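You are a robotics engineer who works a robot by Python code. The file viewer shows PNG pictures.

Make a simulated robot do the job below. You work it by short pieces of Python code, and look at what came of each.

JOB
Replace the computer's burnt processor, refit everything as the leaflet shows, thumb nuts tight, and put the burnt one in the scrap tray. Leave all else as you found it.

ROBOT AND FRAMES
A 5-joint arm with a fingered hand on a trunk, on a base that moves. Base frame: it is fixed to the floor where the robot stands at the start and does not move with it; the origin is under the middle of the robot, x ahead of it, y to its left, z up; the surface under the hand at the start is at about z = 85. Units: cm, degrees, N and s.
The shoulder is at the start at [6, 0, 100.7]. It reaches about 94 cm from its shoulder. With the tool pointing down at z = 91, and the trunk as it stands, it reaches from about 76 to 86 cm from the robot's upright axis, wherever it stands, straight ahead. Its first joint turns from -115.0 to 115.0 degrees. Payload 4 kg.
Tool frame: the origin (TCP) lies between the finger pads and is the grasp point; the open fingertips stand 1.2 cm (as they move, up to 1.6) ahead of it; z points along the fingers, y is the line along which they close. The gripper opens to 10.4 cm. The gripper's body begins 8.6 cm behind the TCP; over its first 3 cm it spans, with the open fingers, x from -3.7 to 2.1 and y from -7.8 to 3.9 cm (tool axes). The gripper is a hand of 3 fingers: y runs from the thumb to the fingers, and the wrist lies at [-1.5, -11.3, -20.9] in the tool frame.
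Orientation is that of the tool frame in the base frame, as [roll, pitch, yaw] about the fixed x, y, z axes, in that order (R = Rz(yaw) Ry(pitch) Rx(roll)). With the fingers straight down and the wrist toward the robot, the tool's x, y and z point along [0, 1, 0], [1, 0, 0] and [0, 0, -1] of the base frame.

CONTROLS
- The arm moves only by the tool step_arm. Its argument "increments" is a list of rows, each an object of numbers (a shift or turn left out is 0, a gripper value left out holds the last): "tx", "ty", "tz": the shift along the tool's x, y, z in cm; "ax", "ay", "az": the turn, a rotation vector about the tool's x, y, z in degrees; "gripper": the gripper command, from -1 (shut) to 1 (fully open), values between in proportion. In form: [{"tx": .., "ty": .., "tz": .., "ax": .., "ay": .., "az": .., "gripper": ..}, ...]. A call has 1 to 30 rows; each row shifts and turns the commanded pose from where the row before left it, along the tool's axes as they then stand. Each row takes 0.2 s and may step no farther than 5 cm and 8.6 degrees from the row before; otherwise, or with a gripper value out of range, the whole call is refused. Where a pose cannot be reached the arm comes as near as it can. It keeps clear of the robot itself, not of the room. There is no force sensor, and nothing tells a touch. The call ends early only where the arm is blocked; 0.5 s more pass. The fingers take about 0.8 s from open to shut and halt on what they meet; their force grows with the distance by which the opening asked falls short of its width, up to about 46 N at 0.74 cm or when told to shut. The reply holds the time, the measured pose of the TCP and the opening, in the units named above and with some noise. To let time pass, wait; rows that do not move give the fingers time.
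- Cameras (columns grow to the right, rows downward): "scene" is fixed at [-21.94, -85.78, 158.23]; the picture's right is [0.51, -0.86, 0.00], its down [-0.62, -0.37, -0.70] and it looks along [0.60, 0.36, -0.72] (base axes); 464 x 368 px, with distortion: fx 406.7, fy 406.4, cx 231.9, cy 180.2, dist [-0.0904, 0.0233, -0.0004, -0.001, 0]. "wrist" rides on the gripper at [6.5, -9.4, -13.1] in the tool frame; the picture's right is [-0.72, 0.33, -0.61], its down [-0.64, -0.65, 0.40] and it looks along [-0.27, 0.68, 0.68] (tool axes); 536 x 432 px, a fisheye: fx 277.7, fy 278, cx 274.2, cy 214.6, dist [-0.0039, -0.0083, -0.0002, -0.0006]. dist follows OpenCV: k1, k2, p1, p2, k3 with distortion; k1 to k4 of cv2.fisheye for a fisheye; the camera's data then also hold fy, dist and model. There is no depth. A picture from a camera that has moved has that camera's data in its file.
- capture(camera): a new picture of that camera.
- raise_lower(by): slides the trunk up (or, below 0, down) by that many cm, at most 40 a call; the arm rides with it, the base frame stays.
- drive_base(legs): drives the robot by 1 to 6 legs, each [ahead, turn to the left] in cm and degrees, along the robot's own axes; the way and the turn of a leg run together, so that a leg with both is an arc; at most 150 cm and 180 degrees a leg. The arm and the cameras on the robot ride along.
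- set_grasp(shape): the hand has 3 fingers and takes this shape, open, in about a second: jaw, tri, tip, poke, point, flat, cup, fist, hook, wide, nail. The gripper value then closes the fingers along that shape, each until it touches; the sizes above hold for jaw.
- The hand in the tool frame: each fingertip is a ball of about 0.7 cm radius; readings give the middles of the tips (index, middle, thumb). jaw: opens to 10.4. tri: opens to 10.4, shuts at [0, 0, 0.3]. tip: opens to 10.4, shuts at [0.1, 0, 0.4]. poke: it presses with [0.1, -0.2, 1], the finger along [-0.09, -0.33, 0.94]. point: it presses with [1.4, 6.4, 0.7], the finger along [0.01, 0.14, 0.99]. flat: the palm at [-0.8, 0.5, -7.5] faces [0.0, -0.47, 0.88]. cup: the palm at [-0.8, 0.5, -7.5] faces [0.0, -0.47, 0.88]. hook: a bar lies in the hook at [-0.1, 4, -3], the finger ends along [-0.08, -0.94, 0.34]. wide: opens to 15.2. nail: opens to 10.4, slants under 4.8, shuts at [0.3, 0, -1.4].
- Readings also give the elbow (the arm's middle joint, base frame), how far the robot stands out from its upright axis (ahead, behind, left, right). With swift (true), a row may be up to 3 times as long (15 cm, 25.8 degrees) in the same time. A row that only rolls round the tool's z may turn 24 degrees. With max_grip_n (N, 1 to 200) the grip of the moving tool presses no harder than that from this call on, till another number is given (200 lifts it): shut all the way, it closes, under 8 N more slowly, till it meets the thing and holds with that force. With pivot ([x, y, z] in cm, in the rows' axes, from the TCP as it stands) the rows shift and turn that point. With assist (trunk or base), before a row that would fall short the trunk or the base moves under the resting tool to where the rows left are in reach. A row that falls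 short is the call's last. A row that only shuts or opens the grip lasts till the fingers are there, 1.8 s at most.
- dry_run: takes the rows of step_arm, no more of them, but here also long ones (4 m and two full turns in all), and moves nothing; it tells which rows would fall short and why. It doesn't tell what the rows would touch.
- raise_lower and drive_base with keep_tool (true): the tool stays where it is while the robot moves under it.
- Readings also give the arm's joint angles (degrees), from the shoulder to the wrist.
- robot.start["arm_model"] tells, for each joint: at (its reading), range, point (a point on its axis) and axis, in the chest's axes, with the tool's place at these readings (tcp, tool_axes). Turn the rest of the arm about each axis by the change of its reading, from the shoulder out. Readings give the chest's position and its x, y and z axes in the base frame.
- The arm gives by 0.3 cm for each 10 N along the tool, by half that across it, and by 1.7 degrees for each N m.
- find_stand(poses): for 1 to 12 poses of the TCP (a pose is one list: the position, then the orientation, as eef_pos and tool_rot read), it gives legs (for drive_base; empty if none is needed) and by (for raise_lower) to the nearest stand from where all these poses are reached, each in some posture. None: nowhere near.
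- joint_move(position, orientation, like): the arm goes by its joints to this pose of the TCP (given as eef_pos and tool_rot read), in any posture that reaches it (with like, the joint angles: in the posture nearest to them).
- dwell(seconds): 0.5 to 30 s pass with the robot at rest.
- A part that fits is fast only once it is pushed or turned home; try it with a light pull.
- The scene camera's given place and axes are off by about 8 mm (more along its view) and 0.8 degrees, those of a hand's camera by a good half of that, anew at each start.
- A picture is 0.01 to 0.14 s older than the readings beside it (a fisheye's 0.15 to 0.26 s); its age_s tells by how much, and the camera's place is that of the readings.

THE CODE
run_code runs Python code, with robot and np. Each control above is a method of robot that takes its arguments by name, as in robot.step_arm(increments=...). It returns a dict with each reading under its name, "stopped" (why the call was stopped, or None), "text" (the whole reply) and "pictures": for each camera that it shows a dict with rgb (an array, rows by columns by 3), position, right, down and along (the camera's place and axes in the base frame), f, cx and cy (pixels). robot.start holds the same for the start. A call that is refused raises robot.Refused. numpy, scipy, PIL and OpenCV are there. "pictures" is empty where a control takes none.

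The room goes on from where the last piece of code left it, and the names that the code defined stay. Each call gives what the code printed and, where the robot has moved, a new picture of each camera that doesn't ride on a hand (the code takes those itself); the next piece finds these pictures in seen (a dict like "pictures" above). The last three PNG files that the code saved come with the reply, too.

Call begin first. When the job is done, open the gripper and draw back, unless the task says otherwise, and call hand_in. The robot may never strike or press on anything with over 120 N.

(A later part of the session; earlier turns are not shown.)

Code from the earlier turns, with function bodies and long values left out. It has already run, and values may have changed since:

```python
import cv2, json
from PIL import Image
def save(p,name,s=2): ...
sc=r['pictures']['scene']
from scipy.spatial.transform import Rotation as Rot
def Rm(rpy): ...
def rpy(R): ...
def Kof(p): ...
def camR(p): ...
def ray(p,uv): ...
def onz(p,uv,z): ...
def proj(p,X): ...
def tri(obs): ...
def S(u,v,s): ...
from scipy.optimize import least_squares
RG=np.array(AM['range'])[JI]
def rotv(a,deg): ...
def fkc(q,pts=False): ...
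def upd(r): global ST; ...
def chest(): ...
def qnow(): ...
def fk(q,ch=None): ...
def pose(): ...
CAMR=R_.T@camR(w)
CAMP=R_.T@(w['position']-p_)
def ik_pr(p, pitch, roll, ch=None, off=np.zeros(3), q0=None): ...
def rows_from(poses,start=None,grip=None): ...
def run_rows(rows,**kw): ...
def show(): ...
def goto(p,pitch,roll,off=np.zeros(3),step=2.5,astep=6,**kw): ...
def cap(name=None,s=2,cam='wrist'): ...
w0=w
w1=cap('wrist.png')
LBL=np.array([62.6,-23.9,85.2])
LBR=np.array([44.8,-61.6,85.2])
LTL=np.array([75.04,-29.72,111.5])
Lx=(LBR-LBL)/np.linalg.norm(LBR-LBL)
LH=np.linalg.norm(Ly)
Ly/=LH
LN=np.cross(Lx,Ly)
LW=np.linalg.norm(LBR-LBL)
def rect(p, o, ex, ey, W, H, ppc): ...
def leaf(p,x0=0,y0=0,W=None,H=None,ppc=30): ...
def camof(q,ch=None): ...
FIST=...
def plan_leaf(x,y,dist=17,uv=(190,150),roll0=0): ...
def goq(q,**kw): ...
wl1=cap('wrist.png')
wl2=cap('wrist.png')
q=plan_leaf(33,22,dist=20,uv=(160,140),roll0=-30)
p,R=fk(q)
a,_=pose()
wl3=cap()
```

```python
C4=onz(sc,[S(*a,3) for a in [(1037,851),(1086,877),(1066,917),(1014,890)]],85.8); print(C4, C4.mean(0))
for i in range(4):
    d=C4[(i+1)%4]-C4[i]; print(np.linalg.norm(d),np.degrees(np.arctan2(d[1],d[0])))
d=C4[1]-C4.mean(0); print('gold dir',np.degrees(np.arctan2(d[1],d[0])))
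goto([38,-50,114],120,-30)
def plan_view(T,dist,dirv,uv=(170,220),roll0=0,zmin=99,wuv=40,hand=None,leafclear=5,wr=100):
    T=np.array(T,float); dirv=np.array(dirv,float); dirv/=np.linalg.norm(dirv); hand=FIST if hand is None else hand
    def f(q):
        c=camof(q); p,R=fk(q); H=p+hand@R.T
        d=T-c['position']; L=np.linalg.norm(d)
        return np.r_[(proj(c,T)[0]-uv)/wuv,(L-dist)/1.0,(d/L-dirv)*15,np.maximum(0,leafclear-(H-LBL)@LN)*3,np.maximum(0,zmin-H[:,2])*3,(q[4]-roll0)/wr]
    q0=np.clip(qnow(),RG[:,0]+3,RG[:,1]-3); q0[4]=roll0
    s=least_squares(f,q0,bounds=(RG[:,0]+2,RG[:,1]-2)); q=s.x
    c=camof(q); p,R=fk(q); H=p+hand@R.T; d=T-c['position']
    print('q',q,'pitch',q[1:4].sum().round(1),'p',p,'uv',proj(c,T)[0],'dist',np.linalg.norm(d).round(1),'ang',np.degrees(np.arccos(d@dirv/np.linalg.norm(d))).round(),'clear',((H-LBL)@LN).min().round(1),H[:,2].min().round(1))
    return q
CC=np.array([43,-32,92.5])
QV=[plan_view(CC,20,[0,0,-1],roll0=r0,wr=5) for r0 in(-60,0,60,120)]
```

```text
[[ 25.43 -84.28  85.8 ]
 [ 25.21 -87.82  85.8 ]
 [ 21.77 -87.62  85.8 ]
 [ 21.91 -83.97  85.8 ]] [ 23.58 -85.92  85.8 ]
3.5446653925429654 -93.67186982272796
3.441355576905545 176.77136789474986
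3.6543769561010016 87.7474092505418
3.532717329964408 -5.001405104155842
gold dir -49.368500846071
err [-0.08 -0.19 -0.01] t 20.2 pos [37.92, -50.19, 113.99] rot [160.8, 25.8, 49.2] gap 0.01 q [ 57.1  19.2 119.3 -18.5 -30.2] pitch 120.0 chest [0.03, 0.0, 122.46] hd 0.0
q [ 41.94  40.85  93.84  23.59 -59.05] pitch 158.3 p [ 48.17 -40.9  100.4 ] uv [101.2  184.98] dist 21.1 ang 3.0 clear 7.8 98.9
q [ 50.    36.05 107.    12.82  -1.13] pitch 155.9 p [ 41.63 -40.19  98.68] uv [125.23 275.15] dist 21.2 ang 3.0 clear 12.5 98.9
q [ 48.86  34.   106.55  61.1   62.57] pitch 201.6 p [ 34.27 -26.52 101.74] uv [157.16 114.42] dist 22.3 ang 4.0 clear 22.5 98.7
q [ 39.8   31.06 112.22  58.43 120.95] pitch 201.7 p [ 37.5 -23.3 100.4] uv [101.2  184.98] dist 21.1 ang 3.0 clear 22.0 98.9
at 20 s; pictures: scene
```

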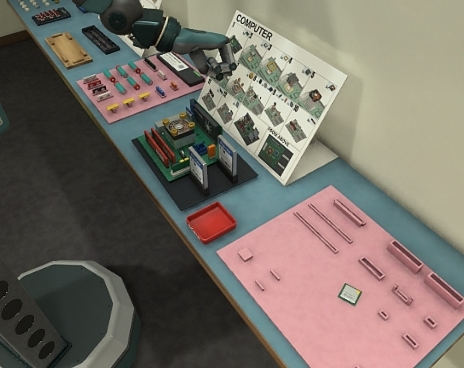

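```python
V=[]
for i,q in enumerate(QV):
    p,R=fk(q); a,_=pose()
    goto([a[0],a[1],max(a[2],106)],qnow()[1:4].sum(),qnow()[4])
    goto([p[0],p[1],106],q[1:4].sum(),q[4])
    goto(p+[0,0,0.5],q[1:4].sum(),q[4])
    upd(robot.dwell(seconds=0.6))
    V.append(cap('v%d.png'%i))
```

```text
err [-0.02  0.    0.07] t 20.6 pos [37.9, -50.19, 114.06] rot [160.9, 25.8, 49.2] gap 0.01 q [ 57.1  19.3 119.2 -18.2 -30.3] pitch 120.3 chest [0.04, -0.01, 122.46] hd 0.0
err [-0.04 -0.07 -0.07] t 23.9 pos [48.13, -40.97, 105.93] rot [-154.5, 18.5, 105.3] gap 0.01 q [ 41.9  35.4  92.8  30.1 -59.2] pitch 158.3 chest [0.02, 0.0, 122.46] hd 0.0
err [-0.09 -0.01  0.21] t 24.9 pos [48.08, -40.91, 101.11] rot [-154.5, 18.5, 105.3] gap 0.01 q [ 42.   40.2  93.7  24.4 -59.2] pitch 158.3 chest [0.02, 0.0, 122.46] hd 0.0
err [-0.04 -0.16  0.15] t 26.3 pos [48.07, -41.05, 106.15] rot [-154.6, 18.6, 105.2] gap 0.01 q [ 42.   35.2  92.9  30.2 -59.2] pitch 158.3 chest [0.05, -0.01, 122.46] hd 0.0
err [ 0.09  0.21 -0.21] t 29.1 pos [41.73, -39.99, 105.79] rot [-166.8, 0.3, 40.9] gap 0.01 q [ 49.7  27.9 105.9  22.4  -0.7] pitch 156.2 chest [0.03, -0.01, 122.46] hd 0.0
err [ 0.06 -0.19 -0.  ] t 30.2 pos [41.7, -40.39, 99.17] rot [-167.1, 0.6, 41.4] gap 0.01 q [ 49.9  35.6 106.6  13.7  -1.6] pitch 155.9 chest [0.04, -0.01, 122.46] hd 0.0
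err [-0.1   0.07  0.15] t 31.8 pos [41.61, -40.3, 106.15] rot [-167.3, 0.6, 41.5] gap 0.01 q [ 49.9  27.9 105.6  22.3  -1.5] pitch 155.8 chest [0.03, 0.0, 122.46] hd 0.0
err [0.18 0.05 0.14] t 35.9 pos [34.45, -26.47, 106.14] rot [-132.8, 19.2, -19.5] gap 0.01 q [ 48.6  29.2 105.8  66.6  62.8] pitch 201.6 chest [0.04, 0.0, 122.46] hd 0.0
err [ 0.06 -0.28 -0.11] t 36.9 pos [34.33, -26.8, 102.13] rot [-132.6, 19.1, -19.5] gap 0.01 q [ 49.   33.8 106.   61.8  62.3] pitch 201.6 chest [0.03, 0.0, 122.46] hd 0.0
err [ 0.03  0.35 -0.29] t 38.3 pos [34.38, -26.45, 105.71] rot [-132.4, 19.4, -19.4] gap 0.01 q [ 48.7  29.8 105.3  66.9  62.6] pitch 202.0 chest [0.03, 0.0, 122.46] hd 0.0
err [-0.19 -0.08  0.2 ] t 41.1 pos [37.31, -23.39, 106.2] rot [-154.4, 18.5, -72.6] gap 0.01 q [ 40.1  24.2 111.2  66.2 120.8] pitch 201.6 chest [0.04, 0.01, 122.46] hd 0.0
err [-0.12  0.04  0.04] t 42.2 pos [37.38, -23.27, 100.94] rot [-154.6, 18.5, -72.7] gap 0.01 q [ 39.8  30.2 112.2  59.2 120.9] pitch 201.6 chest [0.03, 0.0, 122.46] hd 0.0
at 43 s; pictures: scene, v1.png, v2.png, v3.png
```

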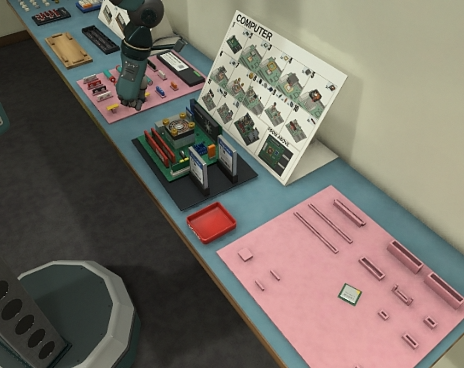

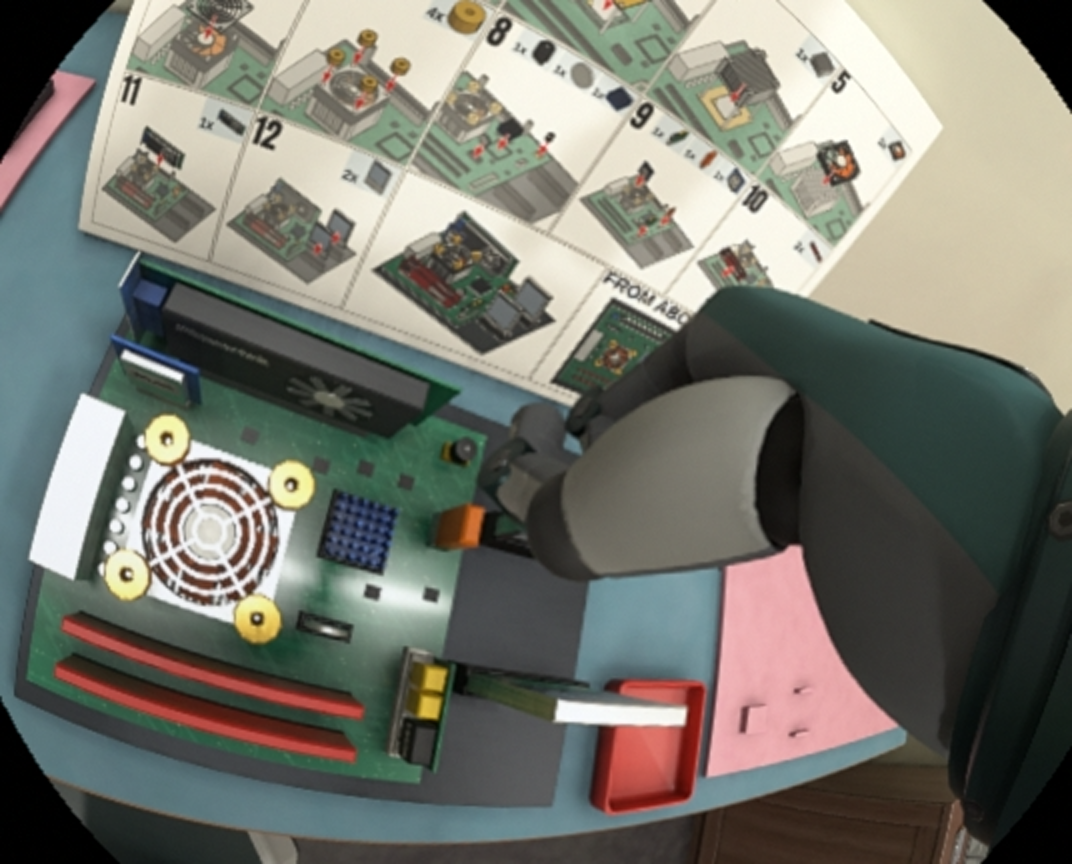

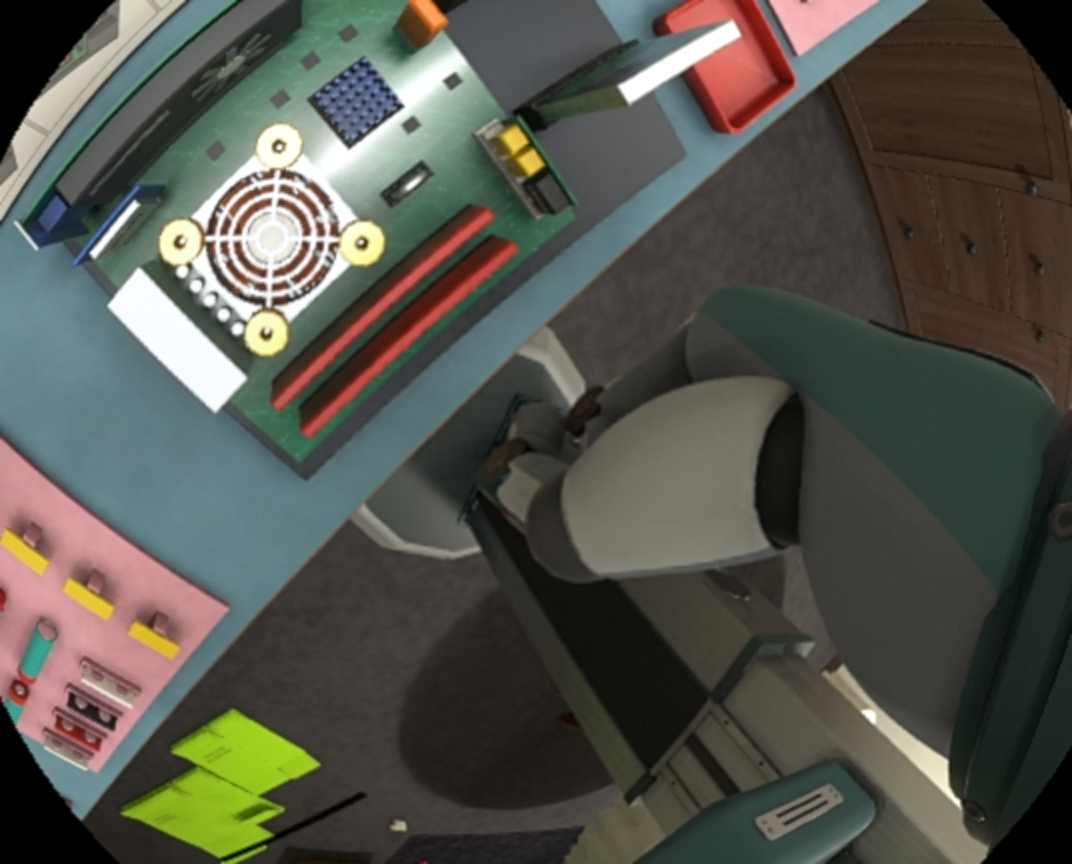

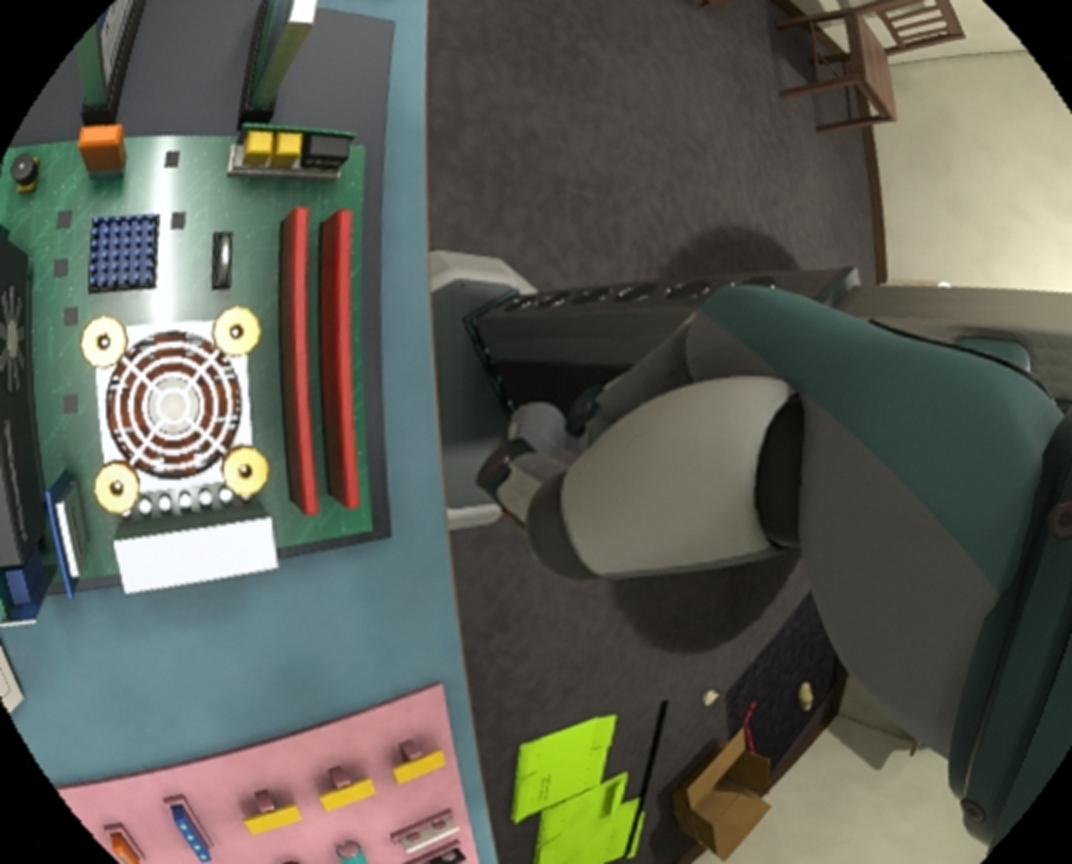

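```python
def view(T,dist,dirv,name=None,zs=106,**kw):
    q=plan_view(T,dist,dirv,**kw)
    p,R=fk(q); a,_=pose()
    goto([a[0],a[1],max(a[2],zs)],qnow()[1:4].sum(),qnow()[4])
    goto([p[0],p[1],max(p[2],zs)],q[1:4].sum(),q[4])
    if p[2]<zs: goto(p,q[1:4].sum(),q[4])
    upd(robot.dwell(seconds=0.6))
    return cap(name)
def hv(h,el): return np.array([np.cos(np.radians(h))*np.cos(np.radians(el)),np.sin(np.radians(h))*np.cos(np.radians(el)),-np.sin(np.radians(el))])
for h,el,r0 in [(-27,45,0),(-60,35,0),(-110,40,60),(0,35,-30),(-27,25,-40)]:
    plan_view(CC,19,hv(h,el),roll0=r0,zmin=97.5,uv=(190,230),wuv=60)
```

```text
q [ 47.73  37.61 119.53  98.18 105.45] pitch 255.3 p [ 20.85 -11.85 107.56] uv [193.59 204.35] dist 19.0 ang 0.0 clear 31.3 102.6
q [ 45.73  58.16 111.1  111.46  27.08] pitch 280.7 p [ 21.   -11.13 109.85] uv [197.49 256.49] dist 19.1 ang 2.0 clear 26.4 97.5
q [ 18.99  41.02 108.04  74.29 145.21] pitch 223.3 p [ 37.59 -10.05  97.44] uv [11.74  9.88] dist 20.0 ang 7.0 clear 20.8 97.4
q [  44.26   39.03  133.78  -57.46 -119.59] pitch 115.4 p [ 41.95 -40.34 102.07] uv [309.42  74.3 ] dist 19.2 ang 5.0 clear 15.3 97.4
q [ 39.4   41.4  141.1  -73.15 -98.17] pitch 109.4 p [ 41.78 -34.16 101.12] uv [206.3 143.3] dist 19.1 ang 2.0 clear 17.4 97.5
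at 43 s; pictures: none, as the robot has not moved
```

```python
def plan_view(T,dist,dirv,uv=(160,210),roll0=0,zmin=99,wuv=30,hand=None,leafclear=5,wr=60,verbose=True):
    T=np.array(T,float); dirv=np.array(dirv,float); dirv/=np.linalg.norm(dirv); hand=FIST if hand is None else hand
    def f(q):
        c=camof(q); p,R=fk(q); H=p+hand@R.T
        d=T-c['position']; L=np.linalg.norm(d); u=proj(c,T)[0]
        return np.r_[(u-uv)/[wuv,wuv*2],(L-dist)/1.0,(d/L-dirv)*10,np.maximum(0,leafclear-(H-LBL)@LN)*3,np.maximum(0,zmin-H[:,2])*3,(q[4]-roll0)/wr]
    best=None
    for pit in(110,150,190):
        for r0 in(roll0-40,roll0,roll0+40):
            q0=np.array([qnow()[0],35,105,pit-140,np.clip(r0,-165,165)])
            s=least_squares(f,q0,bounds=(RG[:,0]+2,RG[:,1]-2),max_nfev=60)
            if best is None or s.cost<best.cost: best=s
    q=best.x
    c=camof(q); p,R=fk(q); H=p+hand@R.T; d=T-c['position']
    if verbose: print('q',q,'pitch',q[1:4].sum().round(1),'p',p,'uv',proj(c,T)[0],'dist',np.linalg.norm(d).round(1),'dir',d/np.linalg.norm(d),'clear',((H-LBL)@LN).min().round(1),H[:,2].min().round(1))
    return q
for h,el,r0 in [(-27,50,0),(-70,40,0),(-110,45,60),(10,40,-60),(-27,30,-40)]:
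    plan_view(CC,20,hv(h,el),roll0=r0,zmin=98)
```

```text
q [ 51.73  30.34 129.17 -21.18 -29.49] pitch 138.3 p [ 36.09 -38.79  97.84] uv [153.05 148.8 ] dist 20.0 dir [ 0.52 -0.34 -0.78] clear 17.8 98.0
q [ 40.16  32.34 135.25 -45.32 -30.34] pitch 122.3 p [ 44.27 -32.91  99.52] uv [168.92 292.27] dist 20.0 dir [ 0.34 -0.66 -0.67] clear 15.3 98.0
q [ 33.97  36.88 112.82  -8.46 -31.11] pitch 141.2 p [ 52.38 -31.87  97.91] uv [164.4  384.11] dist 20.2 dir [-0.11 -0.58 -0.81] clear 7.8 98.0
q [ 55.48  33.28 121.34 -18.58 -57.7 ] pitch 136.0 p [ 35.06 -46.05  99.22] uv [158.44  22.09] dist 20.0 dir [ 0.67 -0.02 -0.74] clear 16.8 98.0
q [ 44.9   34.39 141.67 -63.83 -67.66] pitch 112.2 p [ 38.96 -36.61 101.8 ] uv [166.89 134.64] dist 20.0 dir [ 0.72 -0.47 -0.51] clear 18.9 99.2
at 43 s; pictures: none, as the robot has not moved
```

```python
V.append(view(CC,20,hv(-27,50),'v4.png',roll0=0,zmin=98.5))
V.append(view(CC,20,hv(-27,28),'v5.png',roll0=-40,zmin=98.5))
V.append(view(CC,20,hv(-75,35),'v6.png',roll0=0,zmin=98.5))
```

```text
q [ 50.65  29.97 128.78 -21.56 -35.39] pitch 137.2 p [ 36.96 -39.01  98.49] uv [154.07 148.9 ] dist 20.1 dir [ 0.52 -0.34 -0.78] clear 17.5 98.5
err [0.15 0.   0.14] t 43.8 pos [37.54, -23.29, 106.14] rot [-154.7, 18.6, -72.8] gap 0.01 q [ 39.8  24.4 110.9  66.6 121. ] pitch 201.9 chest [0.03, 0.0, 122.46] hd 0.0
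err [ 0.07 -0.04 -0.06] t 52.4 pos [37.03, -39.05, 105.94] rot [-179.9, 23.0, 66.8] gap 0.01 q [ 50.6  18.4 128.7  -9.8 -35.2] pitch 137.3 chest [0.03, 0.0, 122.46] hd 0.0
err [ 0.12  0.06 -0.22] t 53.5 pos [37.08, -38.95, 98.27] rot [179.8, 23.2, 67.1] gap 0.01 q [ 50.4  30.3 128.7 -22.  -35.3] pitch 137.0 chest [0.02, 0.01, 122.46] hd 0.0
q [ 44.42  35.8  142.55 -68.44 -69.74] pitch 109.9 p [ 38.98 -36.21 101.97] uv [167.72 134.58] dist 20.0 dir [ 0.73 -0.48 -0.48] clear 19.1 98.7
err [-0.11 -0.06  0.11] t 55.3 pos [36.96, -38.99, 106.11] rot [179.7, 23.3, 67.0] gap 0.01 q [ 50.6  18.2 129.  -10.1 -35.4] pitch 137.1 chest [0.03, 0.0, 122.46] hd 0.0
err [ 0.01  0.16 -0.05] t 58.1 pos [38.99, -36.05, 105.95] rot [172.8, 61.6, 87.7] gap 0.01 q [ 44.4  26.9 144.7 -61.7 -69.4] pitch 109.9 chest [0.04, 0.0, 122.46] hd 0.0
err [-0.12 -0.11  0.03] t 58.9 pos [38.86, -36.32, 102.0] rot [173.7, 61.8, 88.5] gap 0.01 q [ 44.7  35.6 142.3 -67.8 -69.9] pitch 110.1 chest [0.05, -0.02, 122.46] hd 0.0
q [ 36.64  32.9  135.77 -50.17 -37.83] pitch 118.5 p [ 46.47 -31.28 100.4 ] uv [156.61 321.11] dist 20.1 dir [ 0.31 -0.72 -0.62] clear 14.9 98.5
err [-0.19  0.21 -0.07] t 60.3 pos [38.81, -36.24, 105.93] rot [173.7, 61.8, 88.6] gap 0.01 q [ 44.6  26.9 144.5 -61.2 -69.9] pitch 110.2 chest [0.02, 0.01, 122.46] hd 0.0
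err [ 0.02 -0.14 -0.02] t 62.7 pos [46.49, -31.42, 105.98] rot [161.5, 33.0, 73.8] gap 0.01 q [ 36.8  22.3 137.2 -41.1 -38.3] pitch 118.4 chest [0.02, 0.0, 122.46] hd 0.0
err [-0.1   0.16 -0.1 ] t 64.0 pos [46.37, -31.12, 100.3] rot [161.7, 32.3, 73.7] gap 0.01 q [ 36.5  32.8 135.9 -50.1 -37.6] pitch 118.6 chest [0.04, -0.01, 122.46] hd 0.0
at 65 s; pictures: scene, v4.png, v5.png, v6.png
```

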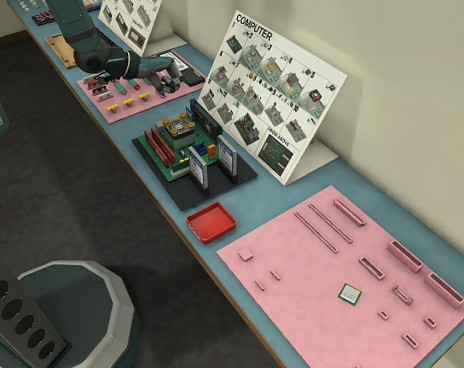

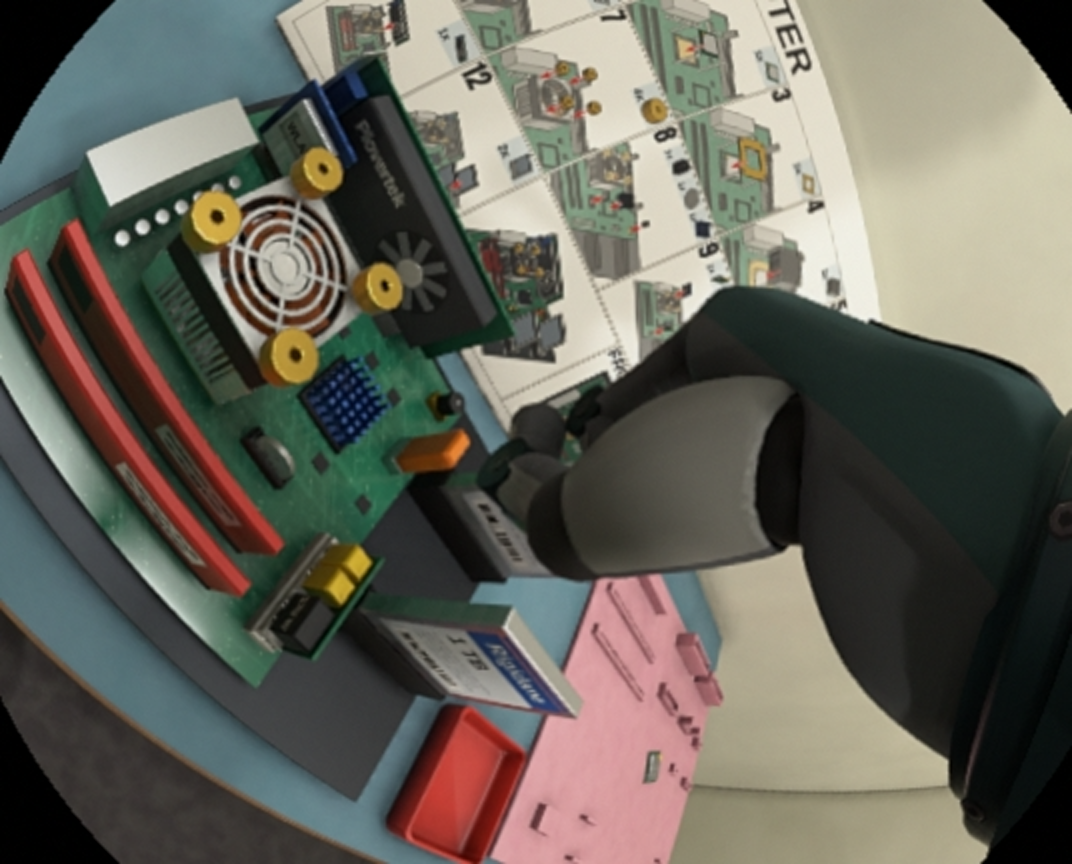

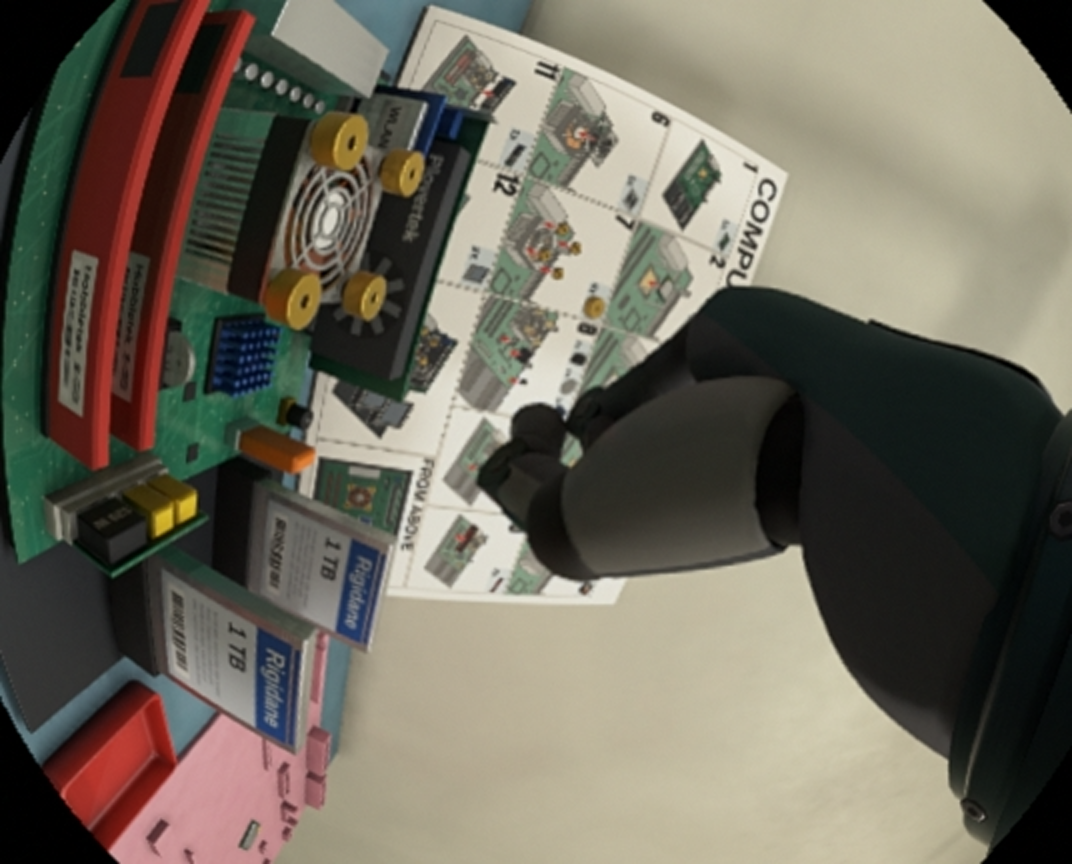

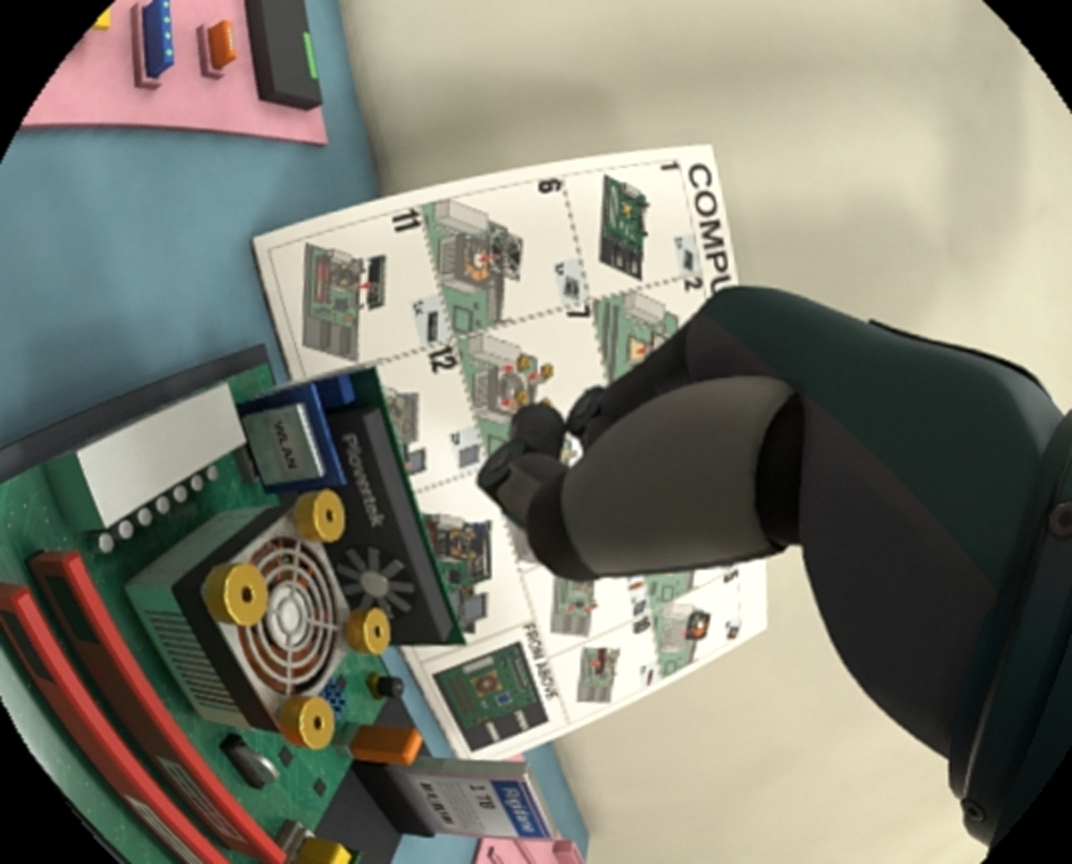

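```python
Vall=V+[w0,w1,wl1,wl2,wl3]
# first guess of nut tops
g={'FL':[(1,(167,439)),(2,(180,241)),(3,(117,487)),(4,(322,170)),(5,(408,174)),(6,(326,515))],
   'FR':[(1,(291,484)),(2,(279,146)),(3,(103,341)),(4,(385,286)),(5,(371,297)),(6,(376,631))],
   'NL':[(1,(127,573)),(2,(266,333)),(3,(245,470)),(4,(217,216)),(5,(350,141)),(6,(247,594))],
   'NR':[(1,(257,618)),(2,(362,242)),(3,(236,330)),(4,(296,354)),(5,(302,300)),(6,(315,722))]}
NUT={}
for k,o in g.items():
    X,e=tri([(V[i],S(*uv,2)) for i,uv in o]); NUT[k]=X; print(k,X,e)
def darkblob(p,uv,r=4):
    im=p['rgb'][...,0].astype(float); u,v=uv
    for it in range(4):
        x0,y0=int(round(u)),int(round(v)); ys,xs=np.mgrid[y0-r-1:y0+r+2,x0-r-1:x0+r+2]
        if xs.min()<0 or ys.min()<0 or xs.max()>=536 or ys.max()>=432: return None
        a=im[ys,xs]; m=np.hypot(xs-u,ys-v)<=r
        hi=np.percentile(a[m],75); lo=a[m].min(); wt=np.clip((hi-a)/(hi-lo+1e-6)-0.25,0,1)*m
        u,v=(wt*xs).sum()/wt.sum(),(wt*ys).sum()/wt.sum()
    return np.array([u,v])
OBS=[]  # (view, point id, uv)
for k,o in g.items():
    for i,uv in o:
        b=darkblob(V[i],S(*uv,2)); OBS.append((i,k,b))
# hand mask
hm=np.zeros((432,536),np.uint8)
cv2.fillPoly(hm,[np.array([(200,340),(235,225),(270,190),(350,135),(440,150),(536,190),(536,432),(460,432),(380,300),(300,340),(230,385),(200,385)])],1)
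yy,xx=np.mgrid[:432,:536]; hm[np.hypot(xx-274,yy-215)>290]=1
def gray(a): return cv2.cvtColor(a,cv2.COLOR_RGB2GRAY).astype(np.float32)
ppc=15
def leafmask(p):
    q=dict(p); q['rgb']=np.dstack([(1-hm)*255]*3).astype(np.uint8); return leaf(q,ppc=ppc)[...,0]>250
LG=[gray(leaf(p,ppc=ppc)) for p in Vall]; LM=[leafmask(p) for p in Vall]
PTS=dict(NUT); h=24; sr=14
for gx in np.arange(3.5,39,3):
  for gy in np.arange(3.5,27,3):
    cx,cy=int(gx*ppc),int(gy*ppc); X=LBL+Ly*(LH-(cy+.5)/ppc)+Lx*(cx+.5)/ppc
    ok=[i for i in range(len(Vall)) if LM[i][max(0,cy-h-sr):cy+h+sr+1,max(0,cx-h-sr):cx+h+sr+1].all() and cy+h+sr<LM[i].shape[0] and cx+h+sr<LM[i].shape[1]]
    if len(ok)<3: continue
    ref=min(ok,key=lambda i:np.linalg.norm(Vall[i]['position']-X))
    T=cv2.GaussianBlur(LG[ref],(0,0),1.2)[cy-h:cy+h+1,cx-h:cx+h+1]
    if T.std()<18: continue
    oo=[(ref,proj(Vall[ref],X)[0])]
    for i in ok:
        if i==ref: continue
        m=cv2.matchTemplate(cv2.GaussianBlur(LG[i],(0,0),0.8)[cy-h-sr:cy+h+sr+1,cx-h-sr:cx+h+sr+1],T,cv2.TM_CCOEFF_NORMED)
        y,x=np.unravel_index(m.argmax(),m.shape)
        if m.max()<0.92 or min(x,y)==0 or max(x,y)==2*sr: continue
        dx=x-sr+0.5*(m[y,x-1]-m[y,x+1])/(m[y,x-1]-2*m[y,x]+m[y,x+1]); dy=y-sr+0.5*(m[y-1,x]-m[y+1,x])/(m[y-1,x]-2*m[y,x]+m[y+1,x])
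        oo.append((i,proj(Vall[i],X+Lx*dx/ppc-Ly*dy/ppc)[0]))
    if len(oo)>=3:
        k='L%d_%d'%(cx,cy); PTS[k]=X; OBS+=[(i,k,uv) for i,uv in oo]
print(len(PTS),len(OBS),np.bincount([o[0] for o in OBS]))
def adj(p,d):
    C=camR(p); u_,_,v_=np.linalg.svd(C); C=u_@v_; q=dict(p); q['position']=p['position']+C@d[:3]; C=C@Rot.from_rotvec(np.radians(d[3:6])).as_matrix()
    q.update(right=C[:,0],down=C[:,1],along=C[:,2]); return q
def BA(views,OBS,PTS,sp=0.02,sa=0.05,d0=None,sd=(0.4,0.5)):
    keys=list(PTS); ki={k:i for i,k in enumerate(keys)}; nv=len(views)
    by={i:([ki[o[1]] for o in OBS if o[0]==i],np.array([o[2] for o in OBS if o[0]==i])) for i in range(nv)}
    d0=np.zeros(6) if d0 is None else d0
    def f(x):
        d=x[:6]; e=x[6:6+6*nv].reshape(nv,6); X=x[6+6*nv:].reshape(-1,3); out=[]
        for i in range(nv):
            if len(by[i][0]): out.append(((proj(adj(views[i],d+e[i]),X[by[i][0]])-by[i][1])/0.3).ravel())
        return np.r_[np.concatenate(out),(e/([sp]*3+[sa]*3)).ravel(),(d-d0)/([sd[0]]*3+[sd[1]]*3)]
    x0=np.r_[d0,np.zeros(6*nv),np.array([PTS[k] for k in keys]).ravel()]
    s=least_squares(f,x0,loss='soft_l1',f_scale=2,max_nfev=30)
    n=2*len(OBS); print('rms px',np.sqrt(np.mean(s.fun[:n]**2))*0.3,'d',s.x[:6].round(3))
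    cov=np.linalg.pinv(s.jac.T@s.jac); print('sd',np.sqrt(np.diag(cov))[:6].round(3))
    return s.x[:6],s.x[6:6+6*nv].reshape(nv,6),dict(zip(keys,s.x[6+6*nv:].reshape(-1,3)))
DC,E,PT3=BA(Vall,OBS,PTS)
print(E)
for k in NUT: print(k,PT3[k])
```

```text
FL [ 48.02 -29.97  92.37] [0.56 0.24 0.45 0.3  0.1  0.33]
FR [ 45.62 -34.66  92.43] [0.55 0.21 0.49 0.27 0.04 0.37]
NL [ 43.32 -27.56  92.48] [0.52 0.25 0.5  0.32 0.06 0.36]
NR [ 40.93 -32.26  92.41] [0.56 0.26 0.51 0.28 0.07 0.36]
65 275 [22 31  4  4 27 33 18 33 27 39 21 16]
rms px 0.12200829345297103 d [ 0.31  0.24  0.57  0.21  0.03 -0.08]
sd [0.03 0.02 0.02 0.05 0.05 0.05]
[[ 0.01 -0.01 -0.01  0.04  0.04  0.01]
 [ 0.01  0.12 -0.   -0.03  0.02 -0.05]
 [ 0.    0.01  0.01 -0.03  0.    0.  ]
 [-0.01 -0.01  0.    0.01 -0.02  0.01]
 [ 0.04 -0.01 -0.01 -0.01  0.06  0.12]
 [-0.01 -0.   -0.01  0.   -0.03 -0.  ]
 [ 0.02  0.   -0.   -0.02  0.05  0.02]
 [-0.02 -0.01 -0.    0.04 -0.08 -0.04]
 [-0.    0.01  0.   -0.03  0.01 -0.02]
 [-0.01 -0.01  0.04  0.03  0.01 -0.  ]
 [-0.02 -0.01 -0.02  0.04 -0.07 -0.01]
 [-0.    0.01  0.01 -0.03 -0.   -0.02]]
FL [ 47.44 -30.04  93.32]
FR [ 45.18 -34.55  93.29]
NL [ 42.92 -27.76  93.38]
NR [ 40.65 -32.24  93.35]
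at 65 s; pictures: none, as the robot has not moved
```

```python
def fix(p):
    if p.get('fixed'): return p
    q=adj(p,DC); q['fixed']=True; return q
VF=[dict(adj(p,DC+e),fixed=True) for p,e in zip(Vall,E)]
_c=adj(dict(position=CAMP,right=CAMR[:,0],down=CAMR[:,1],along=CAMR[:,2]),DC); CAMP0,CAMR0=CAMP.copy(),CAMR.copy()
CAMP,CAMR=_c['position'],camR(_c); print(CAMP)
def cap(name=None,s=2,cam='wrist'):
    r=robot.capture(camera=cam); p=r['pictures'][cam]; p['pose']=pose(); p['q']=qnow()
    if cam=='wrist': p=fix(p)
    if name: save(p,name,s)
    return p
N4=np.array([PT3[k] for k in('FL','FR','NL','NR')]); C0=N4.mean(0); C0[2]=0
da=(N4[0]+N4[1]-N4[2]-N4[3])/2; db=(N4[0]+N4[2]-N4[1]-N4[3])/2
TH=(np.degrees(np.arctan2(da[1],da[0]))+np.degrees(np.arctan2(db[1],db[0]))-90)/2; print(C0,TH,np.linalg.norm(da),np.linalg.norm(db))
EA=hv(TH,0); EB=hv(TH+90,0); EZ=np.array([0,0,1.])
def W(a,b,z): return C0+EA*a+EB*b+EZ*z
def L(X): X=np.array(X)-C0; return np.stack([X@EA,X@EB,X[...,2]],-1)
def grid(im,x0,y0,sx,sy,ppc,step=1,col=(0,255,255)):
    im=np.ascontiguousarray(im); H,Wd=im.shape[:2]; ov=im.copy()
    for k in np.arange(-200,200,step):
        x=(k-x0)*sx*ppc; y=(k-y0)*sy*ppc
        if 0<=x<Wd: cv2.line(ov,(int(x),0),(int(x),H),col,1); cv2.putText(im,'%g'%k,(int(x)+2,12),0,0.45,col,1); cv2.putText(ov,'%g'%k,(int(x)+2,12),0,0.45,col,1)
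        if 0<=y<H: cv2.line(ov,(0,int(y)),(Wd,int(y)),col,1); cv2.putText(im,'%g'%k,(2,int(y)-2),0,0.45,col,1); cv2.putText(ov,'%g'%k,(2,int(y)-2),0,0.45,col,1)
    return cv2.addWeighted(im,0.65,ov,0.35,0)
def top(p,z,a=0,b=0,h=5,ppc=60,step=1,gam=1):
    im=rect(p,W(a+h,b+h,z),-EB,-EA,2*h,2*h,ppc)
    if gam!=1: im=(255*(im/255.)**gam).astype(np.uint8)
    return grid(im,b+h,a+h,-1,-1,ppc,step) if step else im
def front(p,a,b=0,z=90,h=5,ppc=60,step=1,gam=1):
    im=rect(p,W(a,b+h,z+h),-EB,-EZ,2*h,2*h,ppc)
    if gam!=1: im=(255*(im/255.)**gam).astype(np.uint8)
    return grid(im,b+h,z+h,-1,-1,ppc,step) if step else im
def side(p,b,a=0,z=90,h=5,ppc=60,step=1,gam=1):
    im=rect(p,W(a+h,b,z+h),-EA,-EZ,2*h,2*h,ppc)
    if gam!=1: im=(255*(im/255.)**gam).astype(np.uint8)
    return grid(im,a+h,z+h,-1,-1,ppc,step) if step else im
def sv(name,*rows):
    rows=[np.hstack(r) if isinstance(r,(list,tuple)) else r for r in rows]
    Image.fromarray(np.vstack(rows)).save(name)
sv('a.png',[top(VF[1],93.33),top(VF[4],93.33)],[top(VF[4],92.3),top(VF[6],92.3)])
sv('b.png',[front(VF[5],-3,gam=.7),front(VF[4],-3,gam=.7)],[front(VF[6],-3,gam=.7),side(VF[6],3,gam=.7)])
sv('c.png',top(VF[1],86.3,0,-6,h=17,ppc=35,step=2))
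```

```text
[  5.76  -9.18 -12.92]
[ 44.05 -31.15   0.  ] -26.807327743343585 5.071372929101453 5.030638344219422
at 65 s; pictures: a.png, b.png, c.png
```

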